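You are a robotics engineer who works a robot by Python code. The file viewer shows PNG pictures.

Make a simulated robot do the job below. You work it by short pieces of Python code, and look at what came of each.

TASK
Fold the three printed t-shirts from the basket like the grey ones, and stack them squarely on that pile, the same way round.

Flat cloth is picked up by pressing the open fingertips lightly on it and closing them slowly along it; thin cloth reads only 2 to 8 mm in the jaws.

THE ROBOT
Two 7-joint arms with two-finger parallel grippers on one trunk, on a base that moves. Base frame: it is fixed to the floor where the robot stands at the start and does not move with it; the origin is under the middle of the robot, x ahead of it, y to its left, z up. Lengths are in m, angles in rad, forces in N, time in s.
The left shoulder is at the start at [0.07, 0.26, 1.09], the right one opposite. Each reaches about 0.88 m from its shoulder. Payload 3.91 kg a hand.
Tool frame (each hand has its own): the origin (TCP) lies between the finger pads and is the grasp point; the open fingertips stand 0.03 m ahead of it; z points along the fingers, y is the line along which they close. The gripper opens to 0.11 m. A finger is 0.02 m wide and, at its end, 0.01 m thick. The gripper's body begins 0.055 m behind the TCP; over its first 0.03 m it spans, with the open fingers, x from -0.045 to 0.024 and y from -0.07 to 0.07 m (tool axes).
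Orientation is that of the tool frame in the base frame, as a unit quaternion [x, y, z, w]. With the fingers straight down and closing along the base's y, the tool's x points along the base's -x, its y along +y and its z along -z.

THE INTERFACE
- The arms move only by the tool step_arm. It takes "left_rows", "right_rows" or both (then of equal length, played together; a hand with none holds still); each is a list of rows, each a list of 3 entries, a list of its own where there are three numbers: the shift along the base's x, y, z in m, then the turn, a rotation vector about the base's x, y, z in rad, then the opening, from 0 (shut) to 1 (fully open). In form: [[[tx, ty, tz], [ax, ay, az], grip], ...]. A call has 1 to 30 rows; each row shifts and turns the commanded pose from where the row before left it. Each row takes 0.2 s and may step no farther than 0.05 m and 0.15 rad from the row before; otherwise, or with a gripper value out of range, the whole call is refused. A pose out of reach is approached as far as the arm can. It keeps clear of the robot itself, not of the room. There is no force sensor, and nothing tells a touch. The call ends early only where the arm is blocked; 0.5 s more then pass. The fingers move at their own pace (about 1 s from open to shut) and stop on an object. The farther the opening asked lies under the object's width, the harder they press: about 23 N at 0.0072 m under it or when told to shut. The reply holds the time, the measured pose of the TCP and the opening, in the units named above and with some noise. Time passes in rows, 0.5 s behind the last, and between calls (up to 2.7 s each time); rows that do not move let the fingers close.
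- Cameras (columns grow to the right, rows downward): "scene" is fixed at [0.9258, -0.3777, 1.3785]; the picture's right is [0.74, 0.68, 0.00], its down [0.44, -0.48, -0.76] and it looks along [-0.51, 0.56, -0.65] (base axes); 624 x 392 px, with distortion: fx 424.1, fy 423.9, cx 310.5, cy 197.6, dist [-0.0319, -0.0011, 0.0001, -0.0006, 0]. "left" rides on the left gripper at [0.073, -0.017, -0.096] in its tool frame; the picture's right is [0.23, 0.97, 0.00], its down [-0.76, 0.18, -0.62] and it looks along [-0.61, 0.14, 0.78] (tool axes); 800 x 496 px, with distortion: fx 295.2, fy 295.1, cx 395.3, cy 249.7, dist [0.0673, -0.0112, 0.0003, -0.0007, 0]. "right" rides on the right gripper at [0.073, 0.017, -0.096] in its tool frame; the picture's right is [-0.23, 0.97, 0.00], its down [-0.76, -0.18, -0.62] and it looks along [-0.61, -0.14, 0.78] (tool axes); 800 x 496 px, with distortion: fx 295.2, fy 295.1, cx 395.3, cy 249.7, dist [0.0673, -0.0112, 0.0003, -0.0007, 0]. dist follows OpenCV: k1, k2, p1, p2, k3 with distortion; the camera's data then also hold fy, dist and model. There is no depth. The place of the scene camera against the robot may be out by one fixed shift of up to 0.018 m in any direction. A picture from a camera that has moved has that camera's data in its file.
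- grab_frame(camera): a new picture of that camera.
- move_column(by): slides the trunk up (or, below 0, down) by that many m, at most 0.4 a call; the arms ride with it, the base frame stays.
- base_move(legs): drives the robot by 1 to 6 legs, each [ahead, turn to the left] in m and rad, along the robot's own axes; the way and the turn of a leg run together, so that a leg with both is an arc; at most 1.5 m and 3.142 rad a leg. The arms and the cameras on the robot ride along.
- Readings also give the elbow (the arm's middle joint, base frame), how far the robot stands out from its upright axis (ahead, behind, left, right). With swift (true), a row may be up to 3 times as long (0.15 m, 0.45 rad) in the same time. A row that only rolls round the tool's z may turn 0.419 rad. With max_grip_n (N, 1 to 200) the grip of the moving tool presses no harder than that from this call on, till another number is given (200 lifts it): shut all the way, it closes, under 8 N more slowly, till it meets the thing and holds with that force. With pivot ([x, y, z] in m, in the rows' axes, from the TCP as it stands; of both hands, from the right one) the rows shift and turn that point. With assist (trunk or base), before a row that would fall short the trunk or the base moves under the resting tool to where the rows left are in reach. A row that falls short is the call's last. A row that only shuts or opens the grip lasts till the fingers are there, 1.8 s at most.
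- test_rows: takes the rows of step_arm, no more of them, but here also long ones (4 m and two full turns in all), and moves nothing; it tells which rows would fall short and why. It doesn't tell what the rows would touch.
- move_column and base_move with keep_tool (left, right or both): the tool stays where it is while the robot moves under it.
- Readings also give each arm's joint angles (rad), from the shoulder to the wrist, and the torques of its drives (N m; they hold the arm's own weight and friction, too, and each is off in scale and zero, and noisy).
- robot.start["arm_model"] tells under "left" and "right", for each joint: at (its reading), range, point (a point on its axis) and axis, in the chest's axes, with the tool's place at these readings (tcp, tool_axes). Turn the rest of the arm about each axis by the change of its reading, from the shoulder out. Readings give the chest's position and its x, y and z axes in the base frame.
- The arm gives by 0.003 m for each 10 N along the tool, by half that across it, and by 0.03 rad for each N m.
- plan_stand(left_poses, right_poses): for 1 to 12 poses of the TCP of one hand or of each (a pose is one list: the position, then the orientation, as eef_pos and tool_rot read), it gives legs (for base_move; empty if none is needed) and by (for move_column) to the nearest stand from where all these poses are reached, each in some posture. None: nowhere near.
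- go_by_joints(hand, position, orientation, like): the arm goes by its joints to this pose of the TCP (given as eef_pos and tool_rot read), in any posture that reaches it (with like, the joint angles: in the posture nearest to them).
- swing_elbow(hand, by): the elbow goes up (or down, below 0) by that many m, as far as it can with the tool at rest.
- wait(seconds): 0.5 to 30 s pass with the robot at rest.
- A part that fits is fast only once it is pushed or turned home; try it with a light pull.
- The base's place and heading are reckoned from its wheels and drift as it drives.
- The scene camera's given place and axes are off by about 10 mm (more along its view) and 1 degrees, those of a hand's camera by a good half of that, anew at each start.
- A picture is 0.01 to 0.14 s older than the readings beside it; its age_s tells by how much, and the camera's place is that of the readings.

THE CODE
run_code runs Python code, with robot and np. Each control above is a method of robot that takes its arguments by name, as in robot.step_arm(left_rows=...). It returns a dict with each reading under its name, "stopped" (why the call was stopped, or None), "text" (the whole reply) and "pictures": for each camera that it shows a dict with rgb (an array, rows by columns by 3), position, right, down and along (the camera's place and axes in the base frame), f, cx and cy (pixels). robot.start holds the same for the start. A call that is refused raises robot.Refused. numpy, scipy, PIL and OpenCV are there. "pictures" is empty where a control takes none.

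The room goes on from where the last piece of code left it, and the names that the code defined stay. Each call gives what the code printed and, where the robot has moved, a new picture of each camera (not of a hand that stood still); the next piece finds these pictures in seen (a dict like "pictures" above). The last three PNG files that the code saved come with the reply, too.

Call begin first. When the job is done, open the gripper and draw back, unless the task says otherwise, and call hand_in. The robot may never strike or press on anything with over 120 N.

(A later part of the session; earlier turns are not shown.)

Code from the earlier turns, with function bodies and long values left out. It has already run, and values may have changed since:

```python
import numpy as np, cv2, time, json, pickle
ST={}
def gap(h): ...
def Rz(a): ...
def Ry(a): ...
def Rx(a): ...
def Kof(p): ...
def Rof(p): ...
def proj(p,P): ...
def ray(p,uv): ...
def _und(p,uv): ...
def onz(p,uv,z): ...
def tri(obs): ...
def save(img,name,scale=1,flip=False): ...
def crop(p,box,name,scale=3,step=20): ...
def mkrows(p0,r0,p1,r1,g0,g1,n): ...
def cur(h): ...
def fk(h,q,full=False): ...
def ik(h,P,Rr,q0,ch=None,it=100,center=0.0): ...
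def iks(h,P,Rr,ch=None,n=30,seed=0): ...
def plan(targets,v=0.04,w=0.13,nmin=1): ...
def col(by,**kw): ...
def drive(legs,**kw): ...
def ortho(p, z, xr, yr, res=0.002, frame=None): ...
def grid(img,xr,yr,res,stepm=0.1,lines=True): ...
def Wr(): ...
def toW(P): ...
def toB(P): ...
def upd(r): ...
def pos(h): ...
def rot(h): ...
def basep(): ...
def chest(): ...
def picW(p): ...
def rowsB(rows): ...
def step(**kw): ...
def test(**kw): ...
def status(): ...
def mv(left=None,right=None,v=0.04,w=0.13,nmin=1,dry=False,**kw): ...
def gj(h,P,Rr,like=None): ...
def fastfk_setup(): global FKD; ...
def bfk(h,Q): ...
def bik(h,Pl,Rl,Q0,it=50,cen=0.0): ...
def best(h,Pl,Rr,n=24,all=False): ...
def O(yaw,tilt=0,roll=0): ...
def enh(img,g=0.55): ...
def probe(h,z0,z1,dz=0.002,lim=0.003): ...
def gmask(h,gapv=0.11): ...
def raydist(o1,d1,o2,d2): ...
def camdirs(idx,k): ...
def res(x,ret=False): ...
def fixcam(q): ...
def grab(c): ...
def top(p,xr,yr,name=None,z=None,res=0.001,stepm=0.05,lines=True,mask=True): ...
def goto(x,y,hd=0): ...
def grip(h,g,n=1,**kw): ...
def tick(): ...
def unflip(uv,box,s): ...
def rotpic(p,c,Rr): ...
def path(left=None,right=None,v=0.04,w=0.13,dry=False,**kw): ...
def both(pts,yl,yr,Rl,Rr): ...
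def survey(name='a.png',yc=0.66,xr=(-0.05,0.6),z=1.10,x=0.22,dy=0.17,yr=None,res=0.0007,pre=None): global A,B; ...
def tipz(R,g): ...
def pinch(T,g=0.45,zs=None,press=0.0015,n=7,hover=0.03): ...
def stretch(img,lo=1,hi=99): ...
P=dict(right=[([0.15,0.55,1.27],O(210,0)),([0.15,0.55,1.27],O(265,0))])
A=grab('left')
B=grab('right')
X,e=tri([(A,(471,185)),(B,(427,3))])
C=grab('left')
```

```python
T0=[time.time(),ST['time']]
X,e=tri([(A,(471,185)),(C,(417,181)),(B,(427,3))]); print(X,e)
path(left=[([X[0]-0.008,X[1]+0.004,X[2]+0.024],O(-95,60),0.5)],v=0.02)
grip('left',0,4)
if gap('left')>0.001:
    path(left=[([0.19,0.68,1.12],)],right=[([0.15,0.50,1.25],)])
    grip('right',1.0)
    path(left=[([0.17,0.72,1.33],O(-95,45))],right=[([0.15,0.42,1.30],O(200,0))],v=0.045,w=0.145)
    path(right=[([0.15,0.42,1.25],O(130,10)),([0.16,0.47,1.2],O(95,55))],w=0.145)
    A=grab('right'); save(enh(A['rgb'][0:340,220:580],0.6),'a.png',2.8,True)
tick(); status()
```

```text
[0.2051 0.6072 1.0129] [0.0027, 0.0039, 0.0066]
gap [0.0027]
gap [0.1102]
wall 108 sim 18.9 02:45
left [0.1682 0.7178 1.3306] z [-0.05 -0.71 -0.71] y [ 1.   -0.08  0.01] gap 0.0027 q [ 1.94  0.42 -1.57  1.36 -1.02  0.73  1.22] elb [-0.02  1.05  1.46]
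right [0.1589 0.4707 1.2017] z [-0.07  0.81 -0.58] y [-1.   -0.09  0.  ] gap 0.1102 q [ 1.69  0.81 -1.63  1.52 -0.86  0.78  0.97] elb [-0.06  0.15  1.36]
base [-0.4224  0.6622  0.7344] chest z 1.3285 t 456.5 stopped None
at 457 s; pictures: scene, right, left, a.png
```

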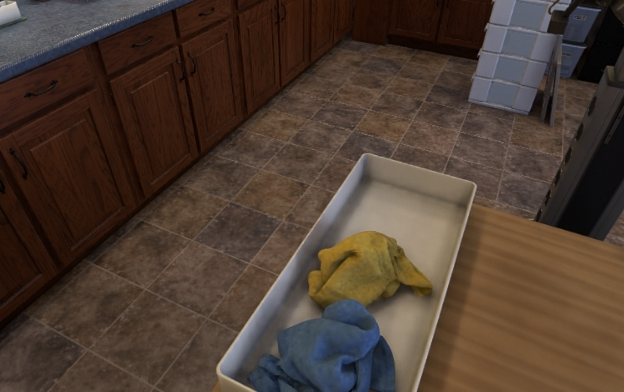

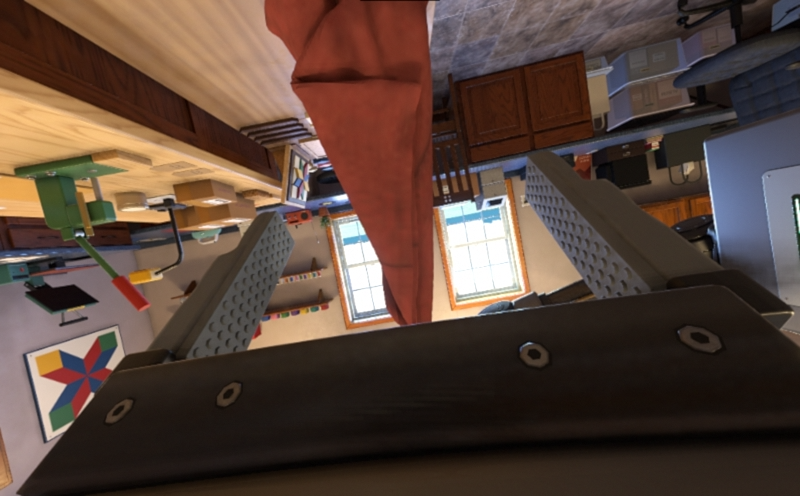

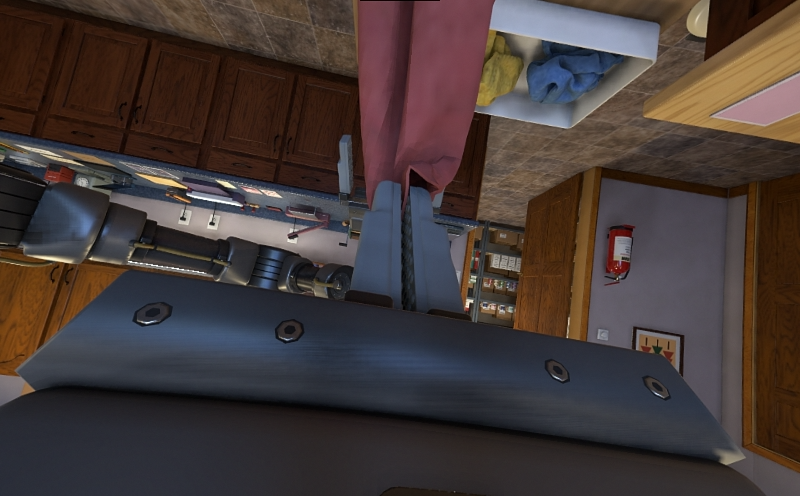

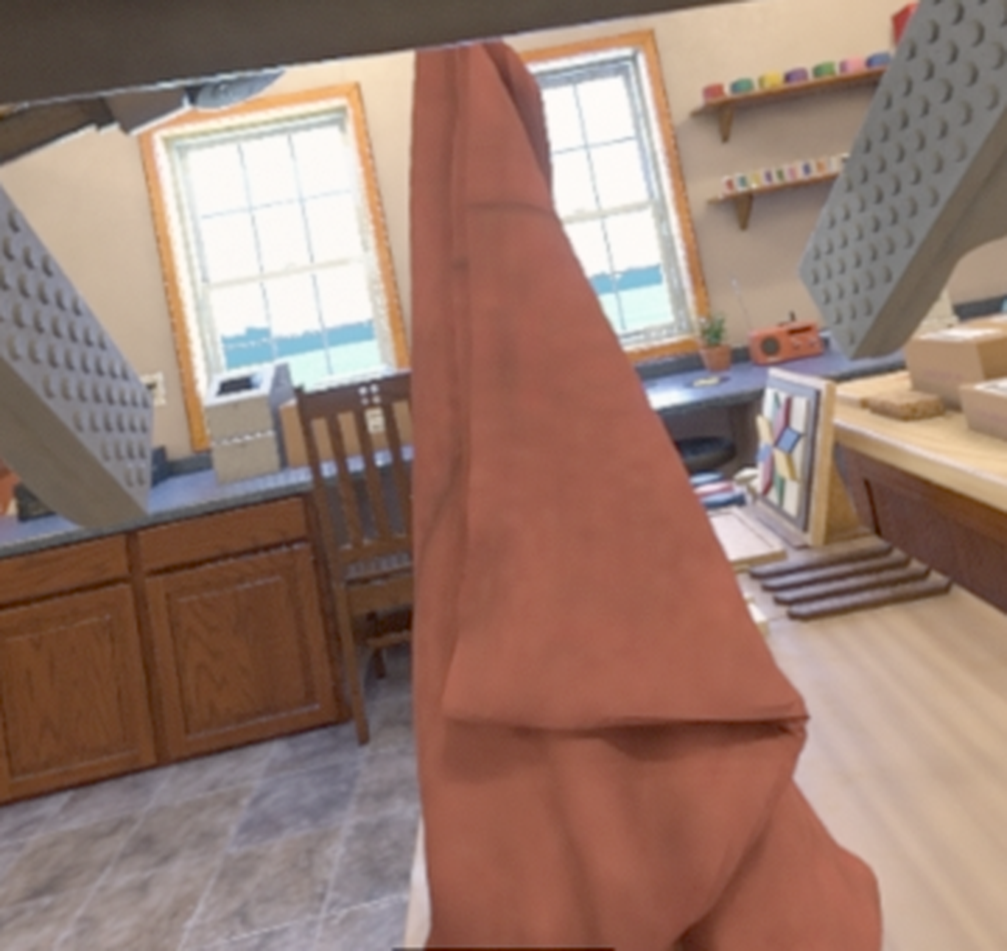

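```python
T0=[time.time(),ST['time']]
P=dict(left=[([0.17,0.74,1.30],O(-40,15))],right=[([0.15,0.50,1.17],O(90,55))])
if path(**P,dry=True): path(**P)
z=[0,0,0]
step(left_rows=[[[0,-0.05,0],z,0],[[0,0.07,0],z,0],[[0,-0.07,0],z,0],[[0,0.05,0],z,0],[z,z,0],[z,z,0],[z,z,0]],swift=True)
A=grab('right'); save(enh(A['rgb'][0:340,220:580],0.6),'a.png',2.8,True)
tick(); status()
```

```text
9 rows; every row is in reach
wall 24 sim 6.8 02:45
left [0.1681 0.7392 1.3028] z [ 0.2  -0.17 -0.97] y [0.64 0.77 0.  ] gap 0.0027 q [ 2.19  0.19 -1.85  1.43 -1.26  0.48  2.17] elb [-0.04  0.97  1.54]
right [0.149  0.4998 1.1721] z [-0.    0.82 -0.57] y [-1. -0.  0.] gap 0.1102 q [ 1.58  0.82 -1.57  1.66 -0.77  0.59  1.1 ] elb [-0.06  0.15  1.33]
base [-0.4224  0.6622  0.7344] chest z 1.327 t 463.3 stopped None
at 463 s; pictures: scene, right, left, a.png
```

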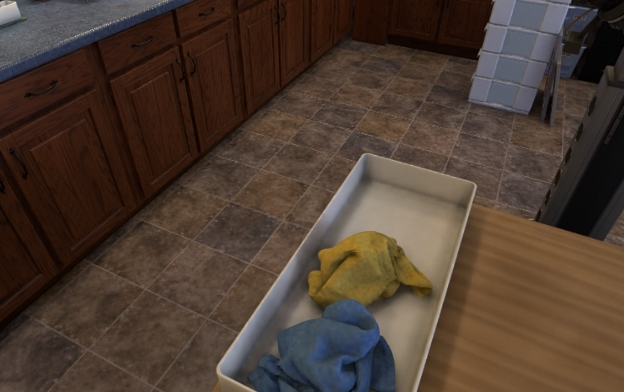

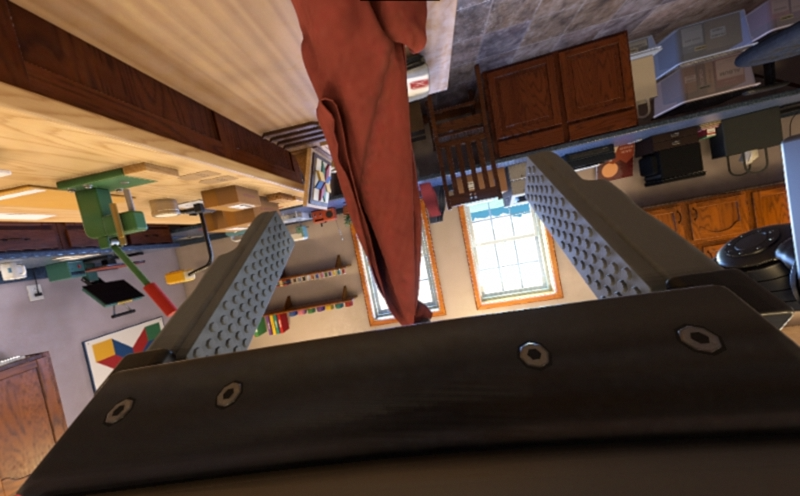

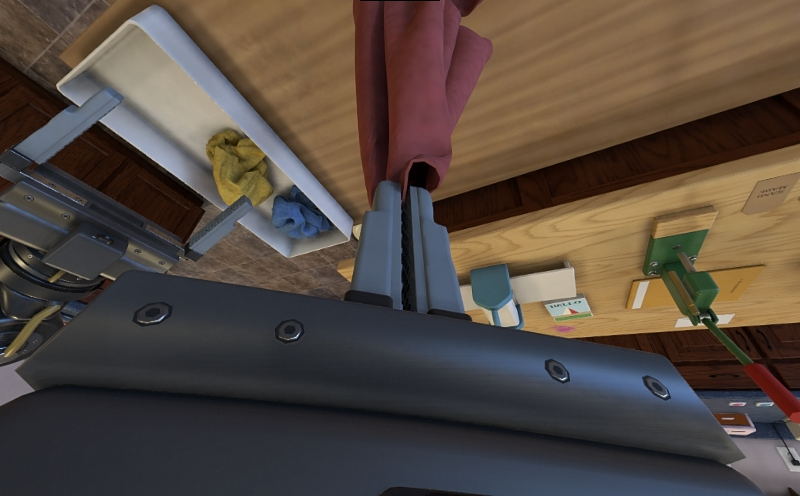

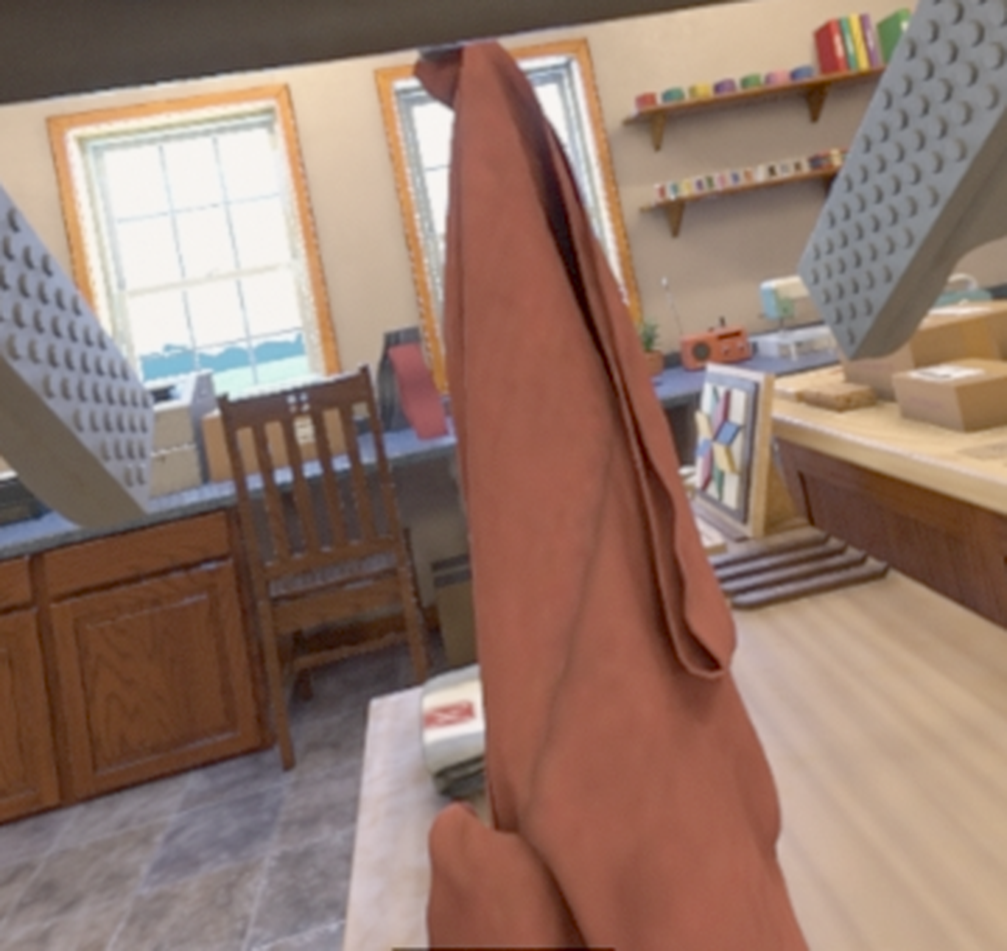

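```python
T0=[time.time(),ST['time']]
B=grab('right')
path(right=[([0.19,0.60,1.21],O(97,62),0.6)])
C=grab('right'); crop(enh(C['rgb'],0.6),(270,60,540,330),'a.png',3.7); crop(enh(B['rgb'],0.6),(270,60,540,330),'b.png',3.7)
tick(); status()
```

```text
wall 17 sim 3.7 02:46
left [0.168  0.736  1.3046] z [ 0.2  -0.16 -0.97] y [0.64 0.77 0.  ] gap 0.0027 q [ 2.19  0.19 -1.85  1.43 -1.26  0.48  2.17] elb [-0.04  0.97  1.54]
right [0.1889 0.5985 1.2124] z [-0.11  0.88 -0.46] y [-0.99 -0.12  0.  ] gap 0.0656 q [ 1.58  0.55 -1.51  1.38 -0.74  0.73  1.08] elb [-0.01  0.24  1.34]
base [-0.4224  0.6622  0.7344] chest z 1.327 t 467.0 stopped None
at 467 s; pictures: scene, right, a.png, b.png
```

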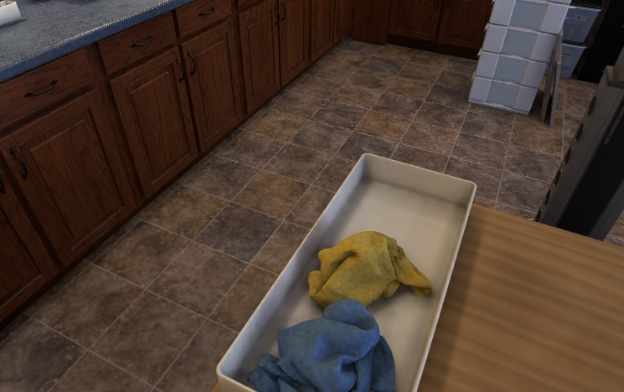

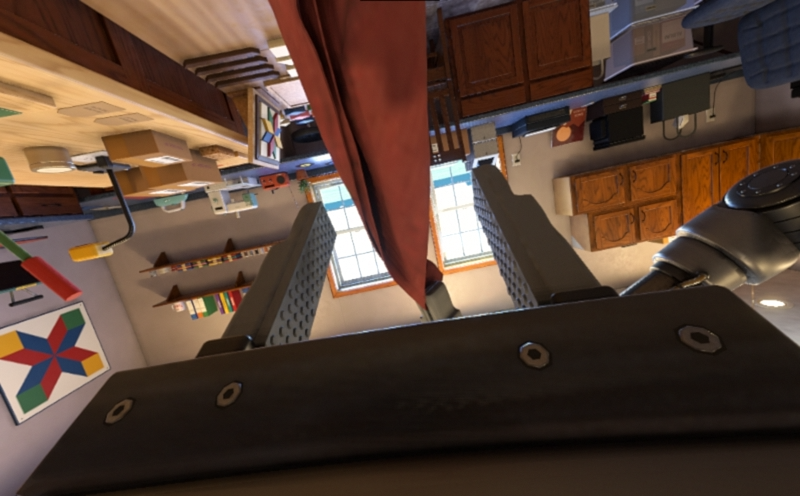

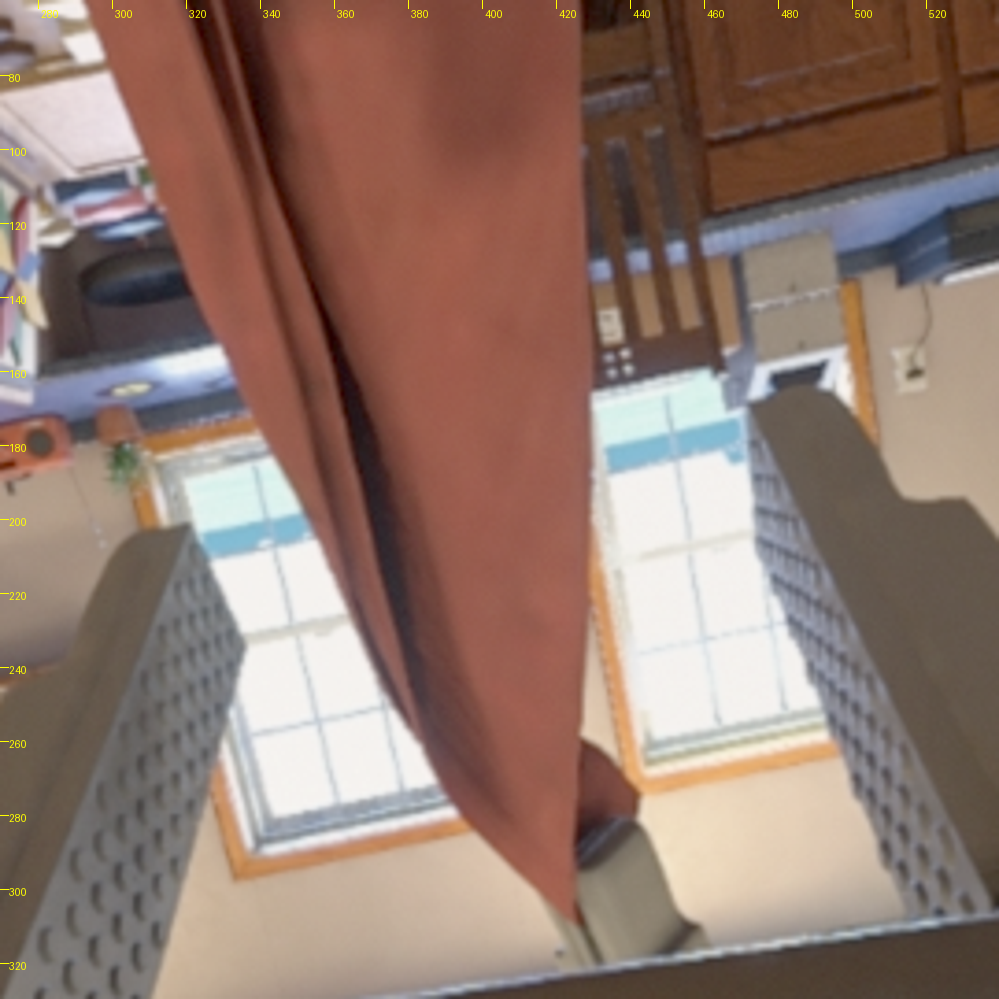

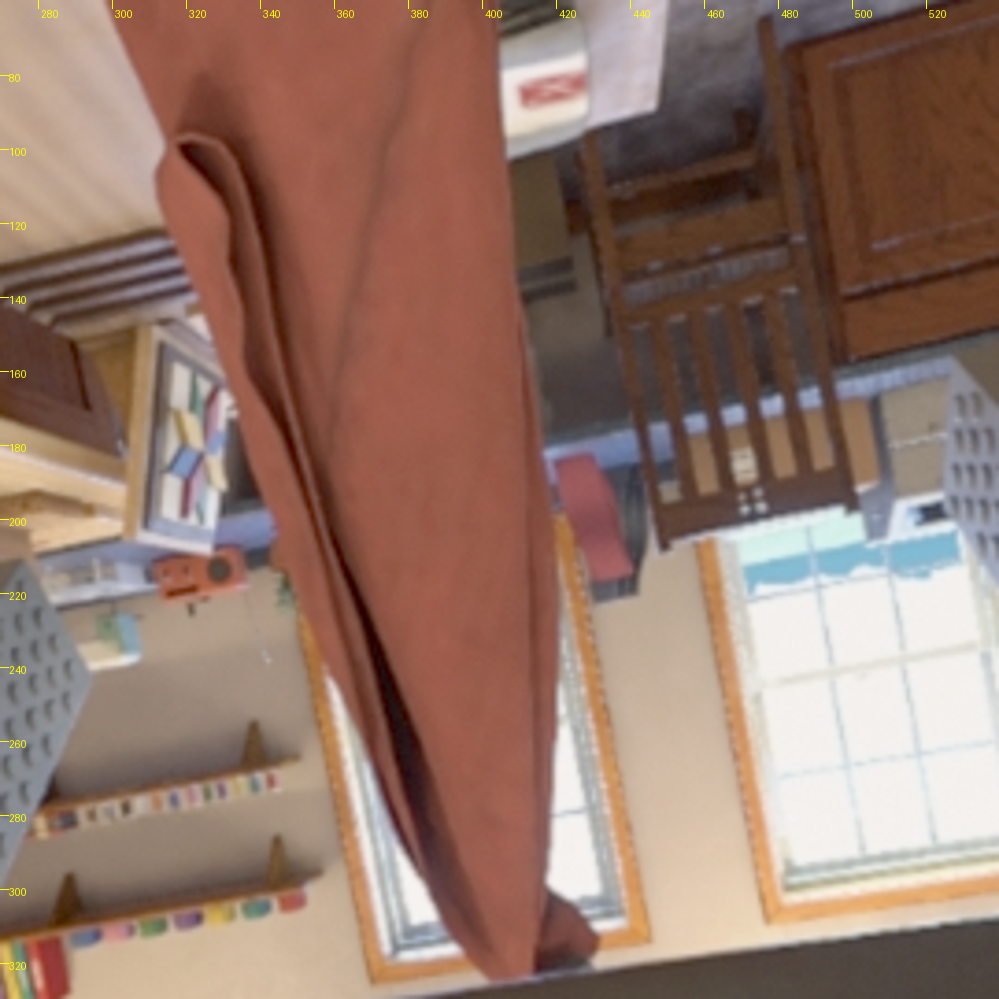

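```python
T0=[time.time(),ST['time']]
path(left=[([0.17,0.74,1.36],O(-95,30))],right=[([0.19,0.50,1.02],O(97,50),1.0)])
upd(robot.wait(seconds=0.5))
B=grab('right')
path(right=[([0.13,0.52,1.0],O(88,50),1.0)])
C=grab('right'); save(enh(C['rgb'][60:340,260:560],0.6),'a.png',3.3,True); save(enh(B['rgb'][60:340,260:560],0.6),'b.png',3.3,True)
tick(); status()
```

```text
wall 27 sim 6.0 02:47
left [0.1691 0.7382 1.3615] z [-0.03 -0.51 -0.86] y [ 1.   -0.08  0.01] gap 0.0027 q [ 2.22  0.28 -1.95  1.26 -0.99  0.94  1.22] elb [-0.05  1.    1.54]
right [0.129  0.5188 1.0042] z [ 0.03  0.77 -0.64] y [-1.    0.04  0.  ] gap 0.1096 q [ 1.32  0.75 -1.68  1.61 -0.61  0.36  0.95] elb [-0.06  0.17  1.25]
base [-0.4224  0.6622  0.7344] chest z 1.3303 t 473.0 stopped None
at 473 s; pictures: scene, right, left, a.png, b.png
```

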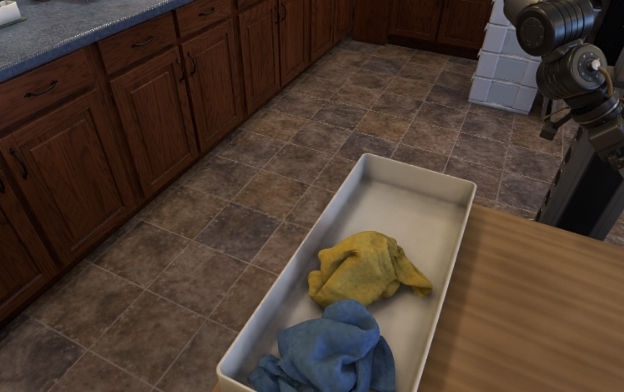

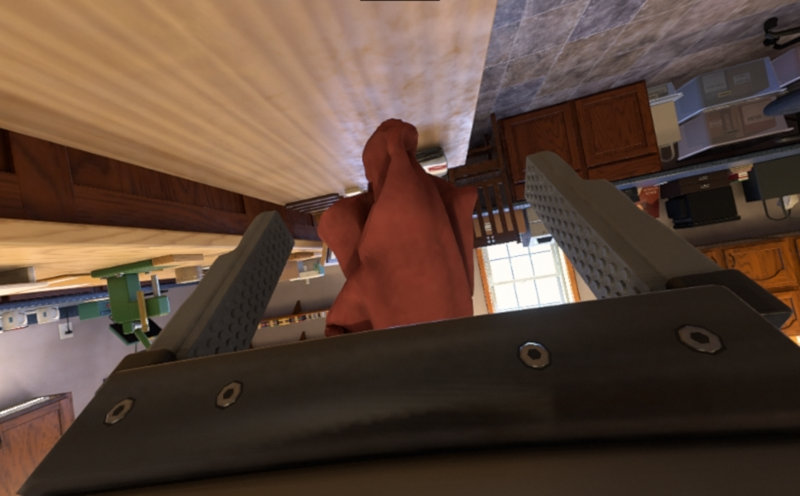

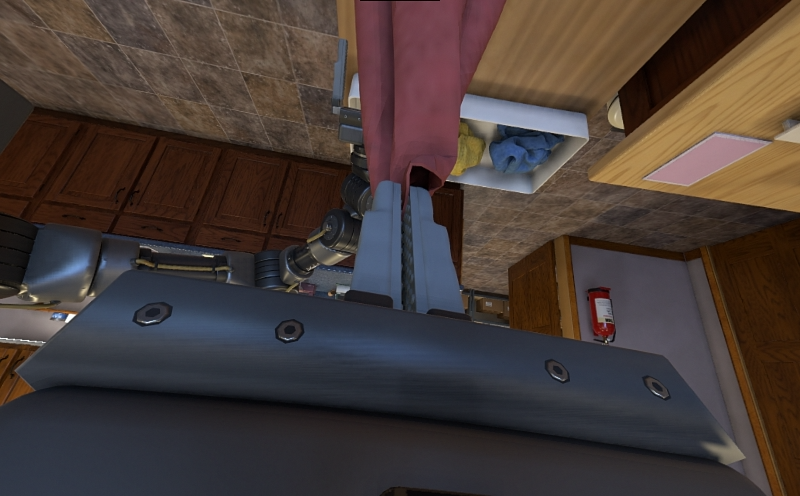

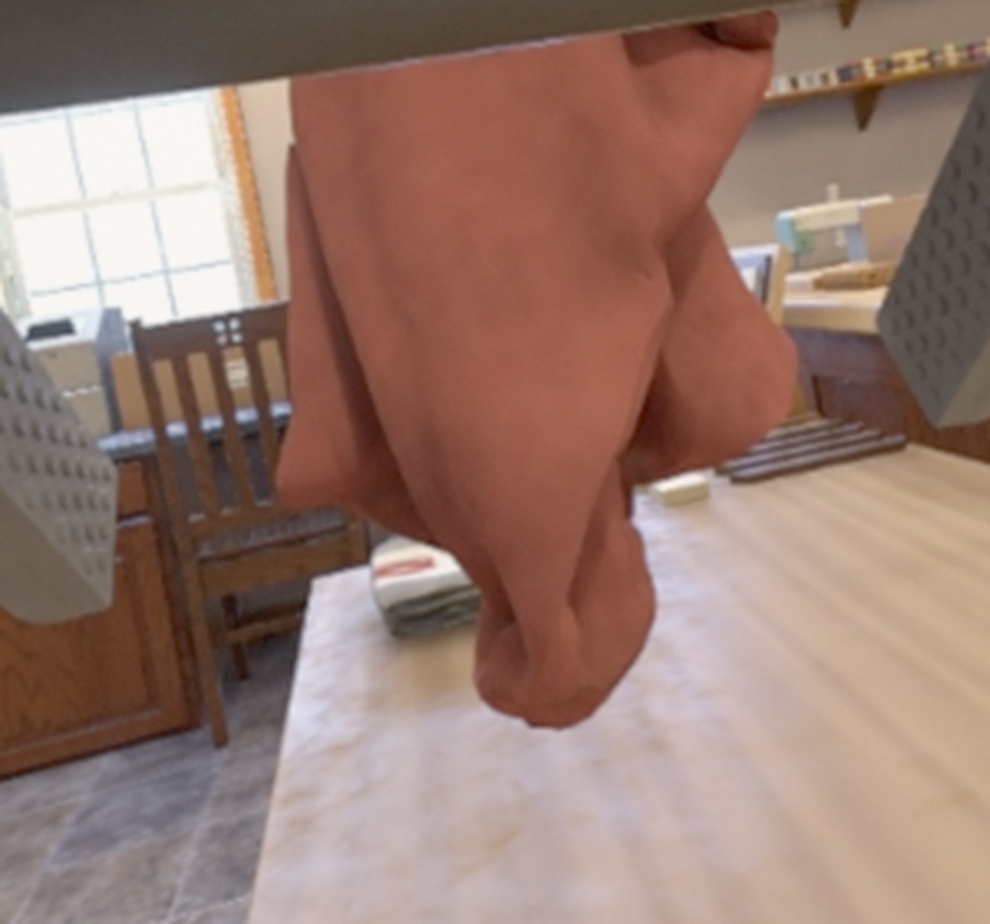

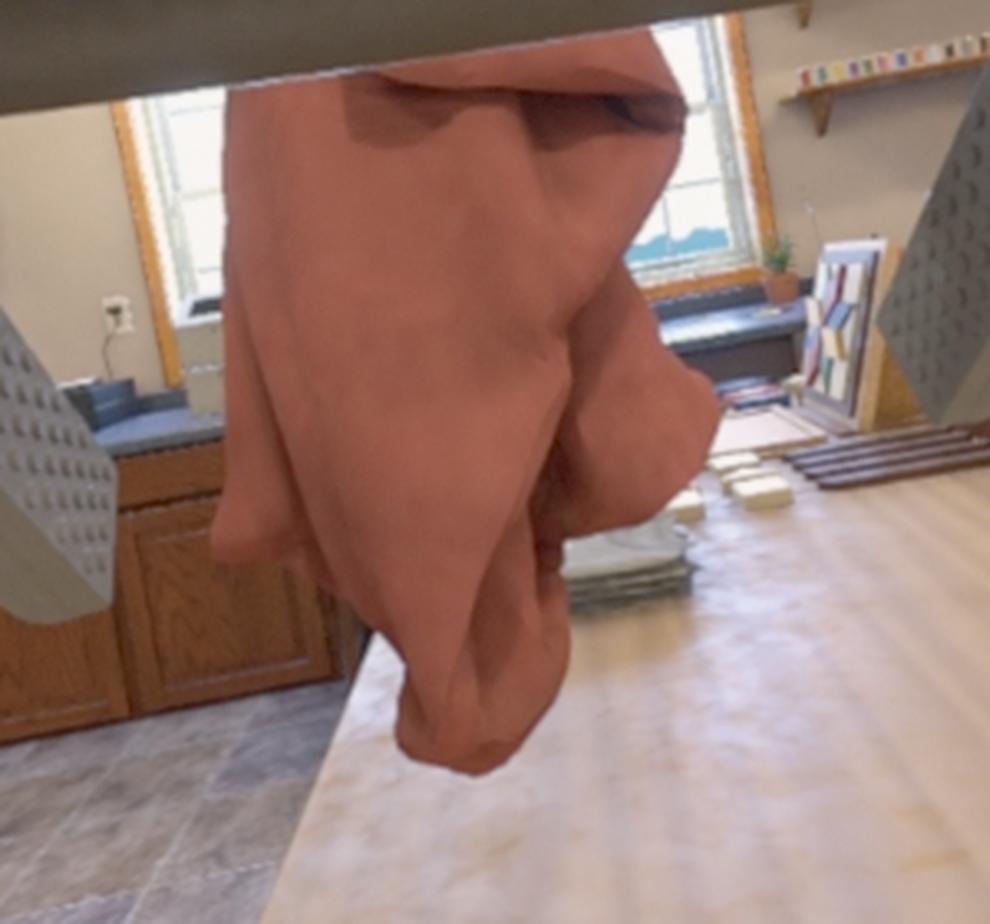

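```python
T0=[time.time(),ST['time']]
X,e=tri([(C,(391,120)),(B,(415.6,105.6))]); print(X,e)
path(right=[([X[0],X[1]-0.07,X[2]+0.04],O(90,55),0.8),([X[0],X[1]-0.008,X[2]+0.028],O(90,55),0.8)],v=[0.04,0.02])
grip('right',0,4)
if gap('right')>0.001:
    path(left=[([0.17,0.80,1.25],O(-95,30))],right=[([0.16,0.62,1.12],O(90,45))])
    grip('left',1.0)
    path(left=[([0.15,0.90,1.2],O(-95,40)),([0.15,0.86,1.08],O(-95,60))],right=[([0.15,0.58,1.36],O(90,45)),([0.15,0.58,1.45],O(90,50))],v=0.045)
    upd(robot.wait(seconds=0.5))
    A=grab('left'); save(enh(A['rgb'][20:340,220:580],0.6),'a.png',2.8,True)
tick(); status()
```

```text
[0.145  0.7036 0.8676] [0.0003, 0.0003]
gap [0.0048]
gap [0.11]
wall 88 sim 18.0 02:49
left [0.1498 0.8595 1.0839] z [-0.07 -0.86 -0.5 ] y [ 1.   -0.08  0.  ] gap 0.11 q [ 1.54  0.79 -1.88  1.49 -0.44  0.78  0.96] elb [-0.07  1.18  1.31]
right [0.1483 0.5791 1.4532] z [-0.    0.77 -0.64] y [-1.  0.  0.] gap 0.0048 q [ 2.11  0.5  -1.48  1.32 -1.12  0.84  1.33] elb [-0.05  0.25  1.51]
base [-0.4224  0.6622  0.7344] chest z 1.328 t 491.0 stopped None
at 491 s; pictures: scene, right, left, a.png
```

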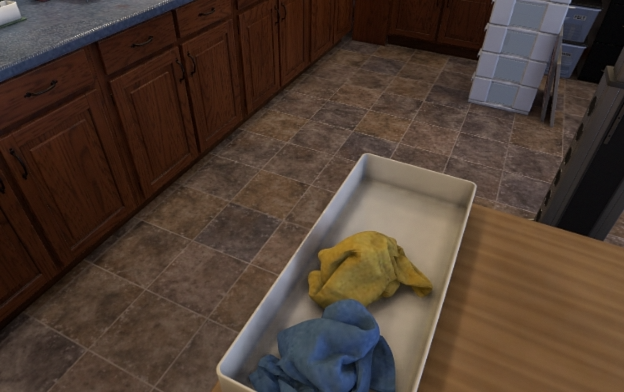

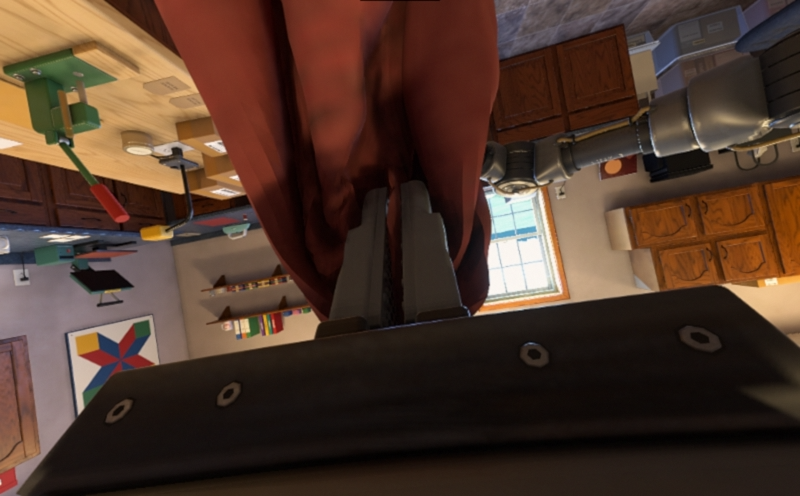

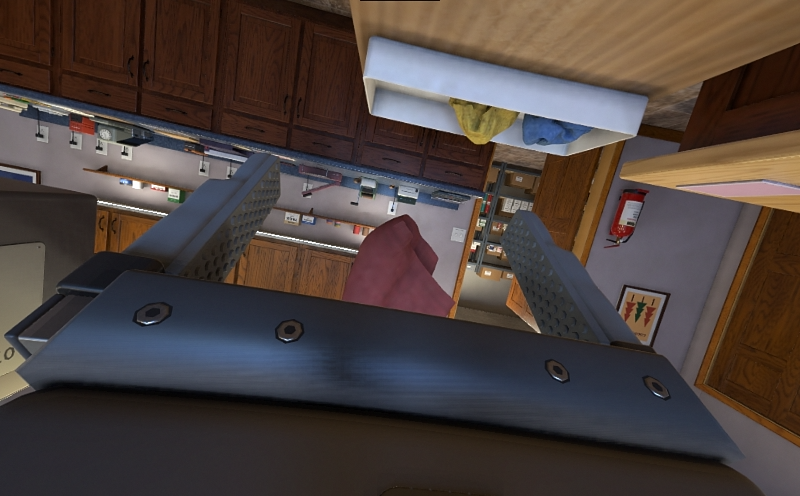

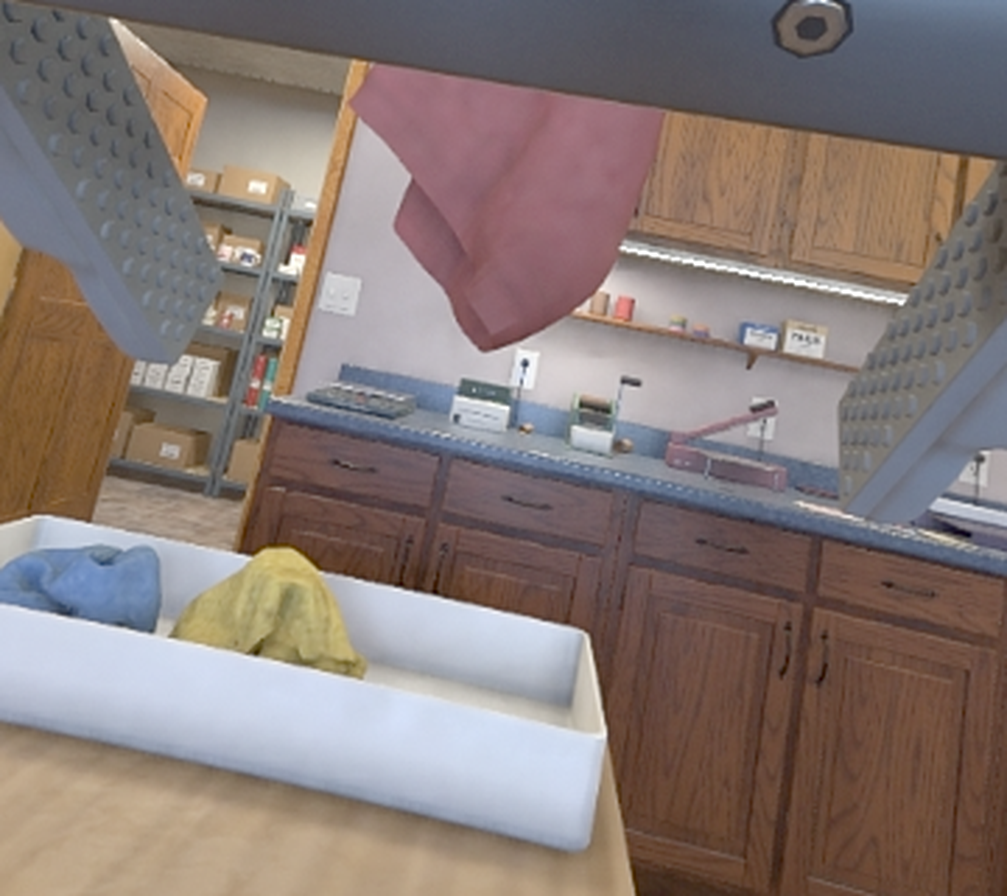

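```python
T0=[time.time(),ST['time']]
path(left=[([0.15,0.86,1.25],O(-95,65))],v=0.045)
A=grab('left'); save(enh(A['rgb'][20:340,220:580],0.6),'a.png',2.8,True)
P=dict(left=[([0.15,0.80,1.05],O(-95,80)),([0.15,0.66,1.05],O(-95,105))])
if path(**P,dry=True): 
    path(**P,v=0.045)
    B=grab('left'); save(enh(B['rgb'][20:340,220:580],0.5),'b.png',2.8,True)
tick(); status()
```

```text
10 rows; every row is in reach
wall 64 sim 7.2 02:50
left [0.1494 0.6592 1.0506] z [-0.08 -0.96  0.26] y [ 1.   -0.08 -0.  ] gap 0.11 q [ 0.92  0.34 -1.4   1.1   0.03  1.04  1.03] elb [-0.06  1.03  1.11]
right [0.1482 0.5796 1.4529] z [-0.    0.77 -0.64] y [-1.  0.  0.] gap 0.0048 q [ 2.1   0.5  -1.48  1.33 -1.11  0.84  1.34] elb [-0.05  0.25  1.51]
base [-0.4224  0.6622  0.7344] chest z 1.3319 t 498.2 stopped None
at 498 s; pictures: scene, left, a.png, b.png
```

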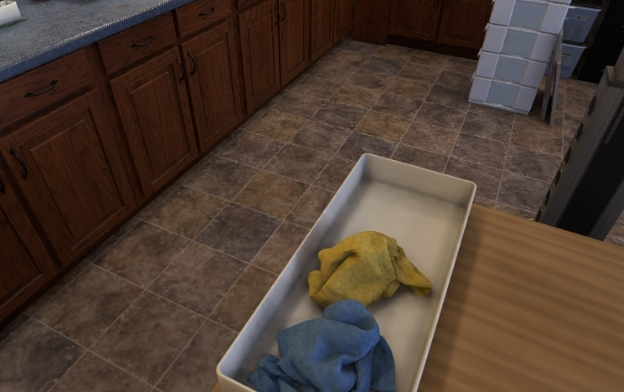

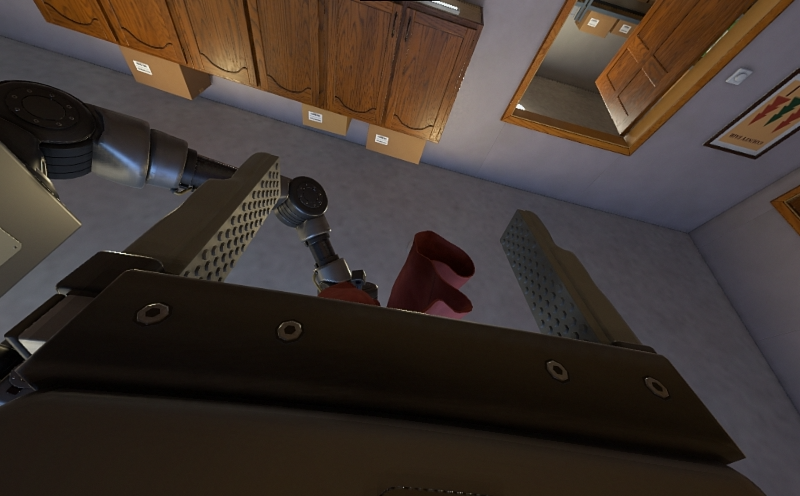

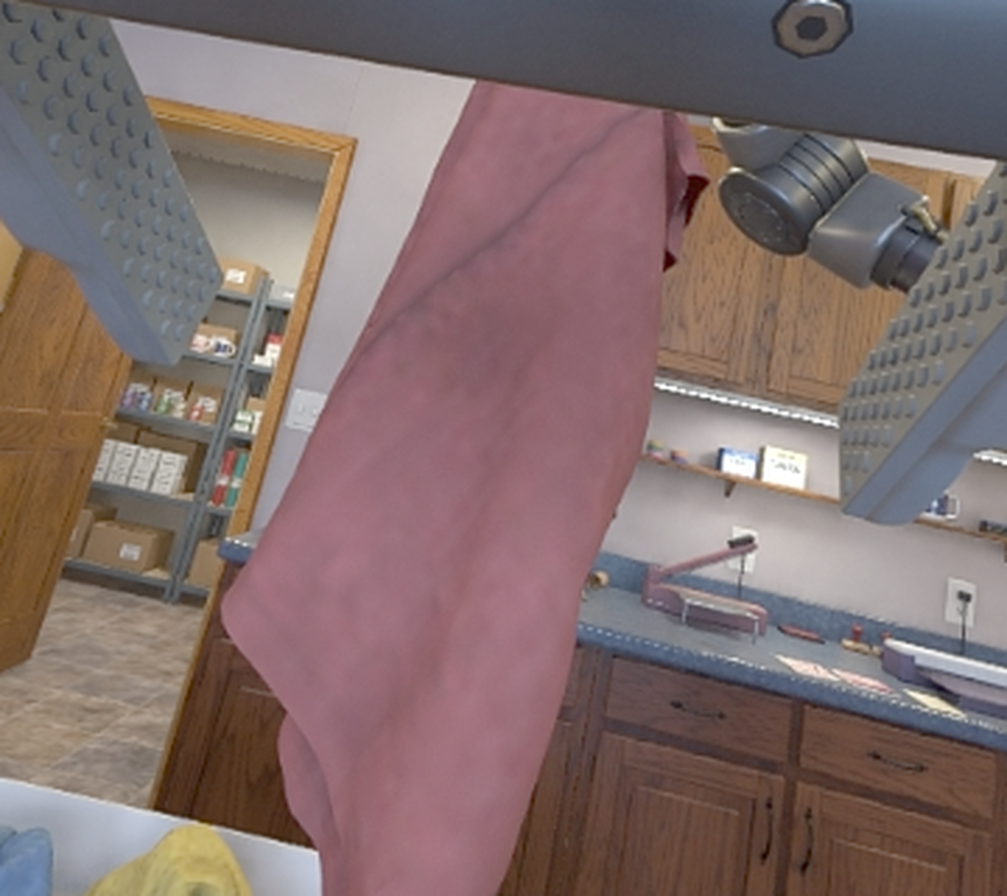

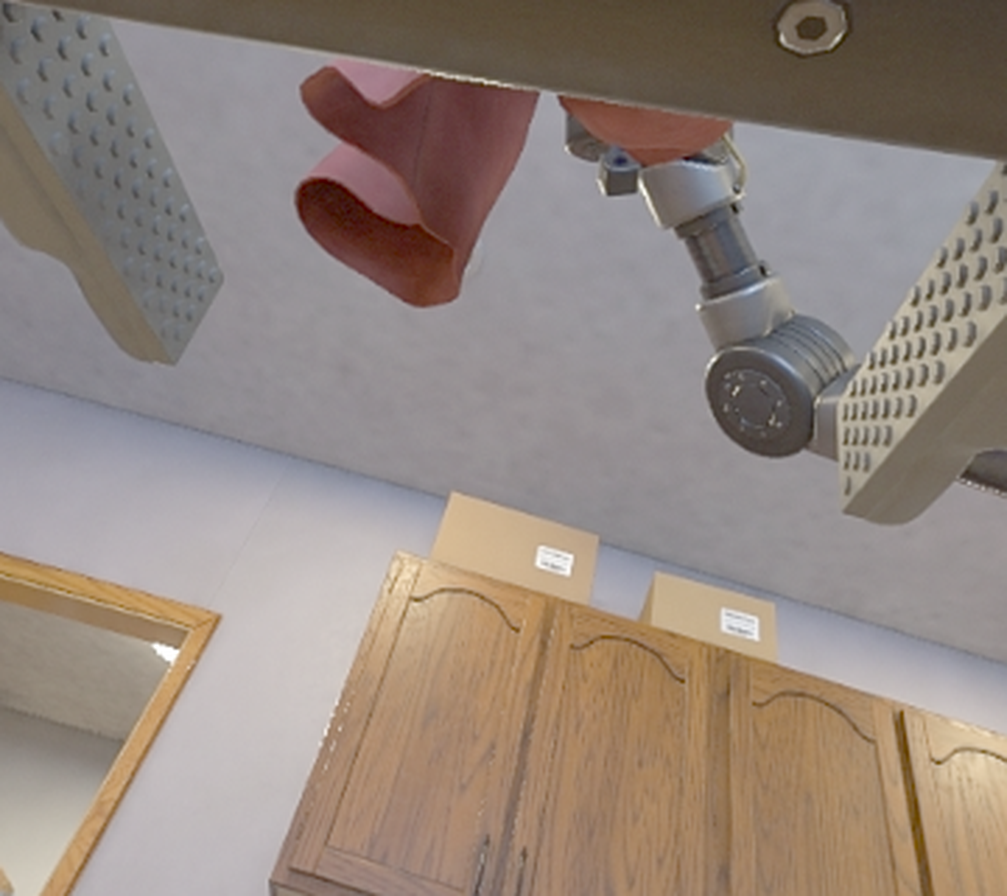

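```python
T0=[time.time(),ST['time']]
ims=[]
for p,R in [([0.17,0.64,1.06],O(-95,122)),([0.17,0.57,1.06],O(-95,135))]:
    P=dict(left=[(p,R)])
    if path(**P,dry=True): 
        path(**P,v=0.045)
        B=grab('left'); ims.append(enh(B['rgb'][90:320,270:530],0.45)[::-1,::-1])
save(np.hstack(ims),'a.png',3)
tick(); status()
```

```text
3 rows; every row is in reach
2 rows; left hand would fall short: row 2 (row 2: the arm is stretched; short by 0.019 m and 0.07 rad; the last pose is in reach with the trunk moved by -0.15 m; with assist the robot looks for a place from which the rows are in reach)
wall 20 sim 4.0 02:51
left [0.1686 0.6388 1.062 ] z [-0.07 -0.85  0.53] y [ 1.   -0.08 -0.  ] gap 0.11 q [ 0.83  0.11 -1.18  0.76  0.08  1.34  1.05] elb [-0.07  0.94  1.08]
right [0.1482 0.5793 1.4528] z [-0.    0.77 -0.64] y [-1.  0.  0.] gap 0.0048 q [ 2.1   0.5  -1.48  1.33 -1.11  0.84  1.34] elb [-0.05  0.25  1.51]
base [-0.4224  0.6622  0.7344] chest z 1.3319 t 502.2 stopped None
at 502 s; pictures: scene, left, a.png
```

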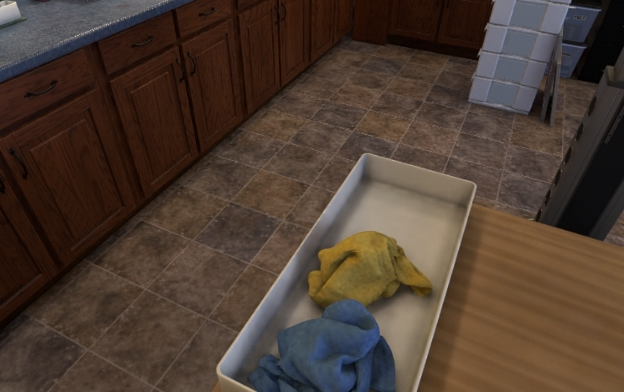

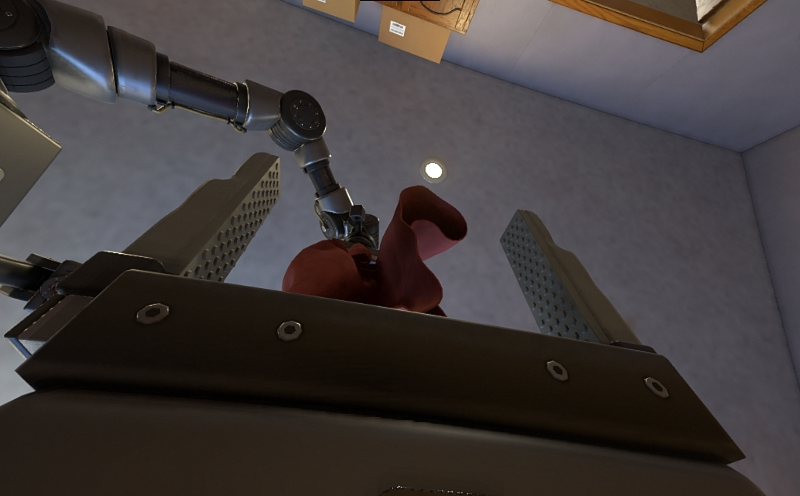

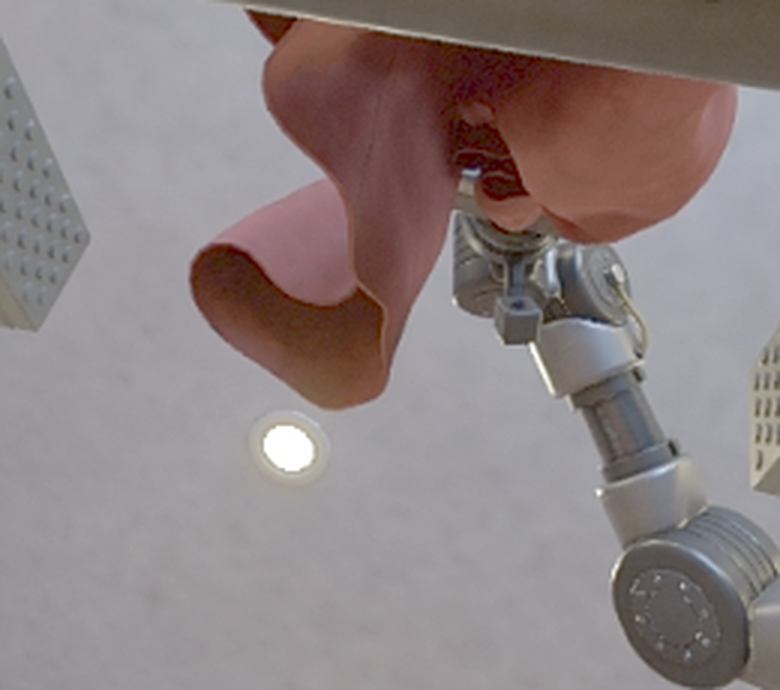

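```python
T0=[time.time(),ST['time']]
views_=[]
for pl,R,pr in [([0.15,0.68,1.04],O(-95,135),[0.15,0.66,1.47]),([0.11,0.69,1.04],O(-95,140),[0.15,0.66,1.47])]:
    P=dict(left=[(pl,R)],right=[(pr,)])
    if path(**P,dry=True): 
        path(**P,v=0.025)
        B=grab('left'); views_.append(B)
save(np.hstack([enh(B['rgb'][90:320,270:530],0.45)[::-1,::-1] for B in views_]),'a.png',3)
tick(); status()
```

```text
3 rows; every row is in reach
2 rows; every row is in reach
wall 43 sim 4.4 02:53
left [0.1108 0.6874 1.0434] z [-0.05 -0.64  0.77] y [ 1.   -0.08 -0.  ] gap 0.11 q [ 0.59  0.13 -0.97  0.87  0.17  1.54  1.1 ] elb [-0.13  0.95  1.03]
right [0.1492 0.6573 1.4704] z [-0.    0.77 -0.64] y [-1.  0.  0.] gap 0.0048 q [ 2.12  0.32 -1.44  1.22 -1.09  0.79  1.41] elb [-0.03  0.32  1.53]
base [-0.4224  0.6622  0.7344] chest z 1.3296 t 506.6 stopped None
at 507 s; pictures: scene, right, left, a.png
```

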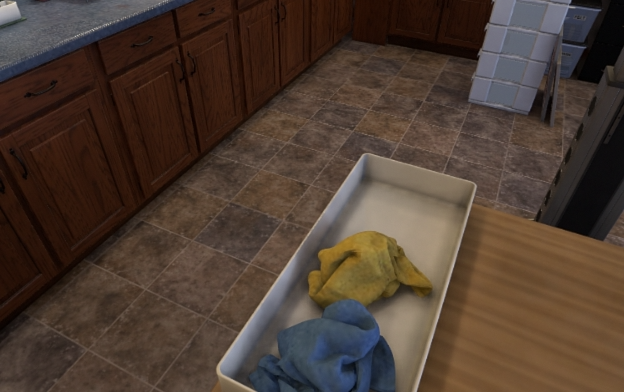

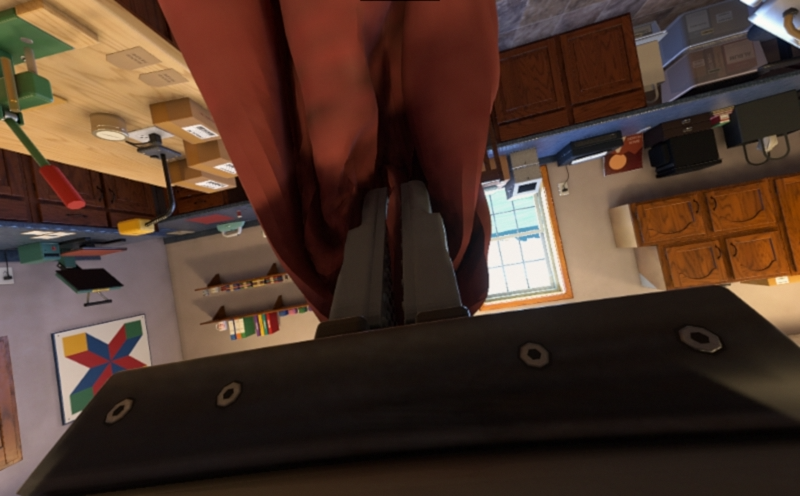

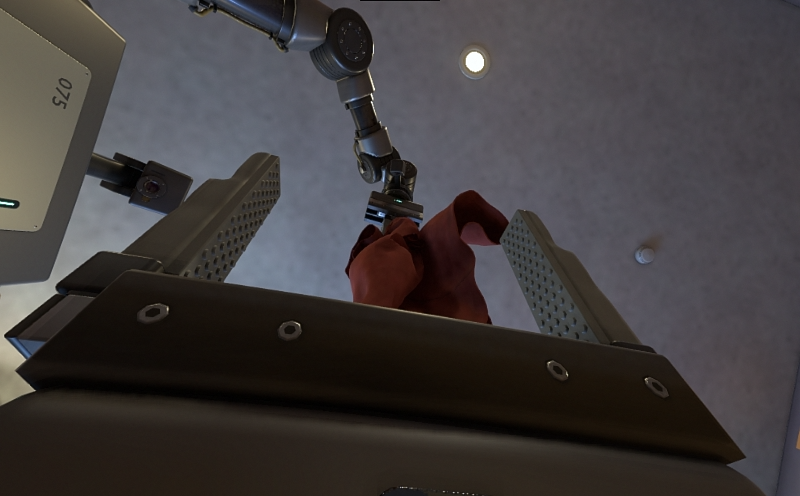

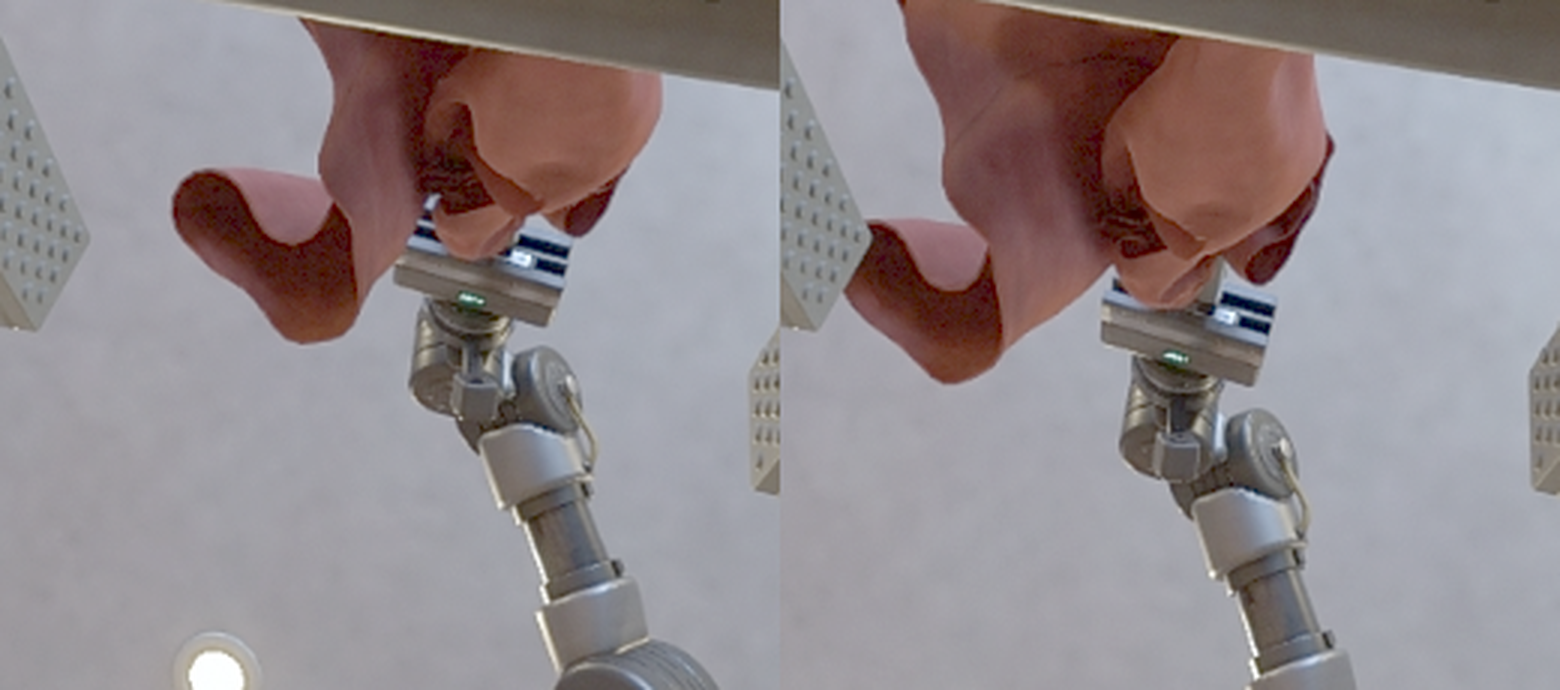

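```python
V0,V1=views_
bx=(270,90,530,320)
for n,a,b in [('bottom',(310,343),(170,383)),('junction',(345,212),(205,257)),('inner',(295,245),(170,291)),('right',(357,300),(220,345))]:
    print(n,tri([(V0,unflip(a,bx,3)),(V1,unflip(b,bx,3))]))
print(V0['position'],V1['position'])
d=ray(V0,unflip((185,190),bx,3))[0]; print([ (V0['position']+d*(z-V0['position'][2])/d[2]).round(3) for z in (1.1,1.13,1.16)])
```

```text
bottom (array([0.1863, 0.6135, 1.195 ]), [0.0003, 0.0003])
junction (array([0.1851, 0.6562, 1.1938]), [0.0013, 0.0013])
inner (array([0.2069, 0.6349, 1.2303]), [0.0009, 0.0009])
right (array([0.1764, 0.628 , 1.2041]), [0.0011, 0.0011])
[0.134  0.6974 0.9261] [0.0939 0.6972 0.9256]
[array([0.201, 0.667, 1.1  ]), array([0.212, 0.662, 1.13 ]), array([0.224, 0.657, 1.16 ])]
at 507 s; pictures: none, as the robot has not moved
```

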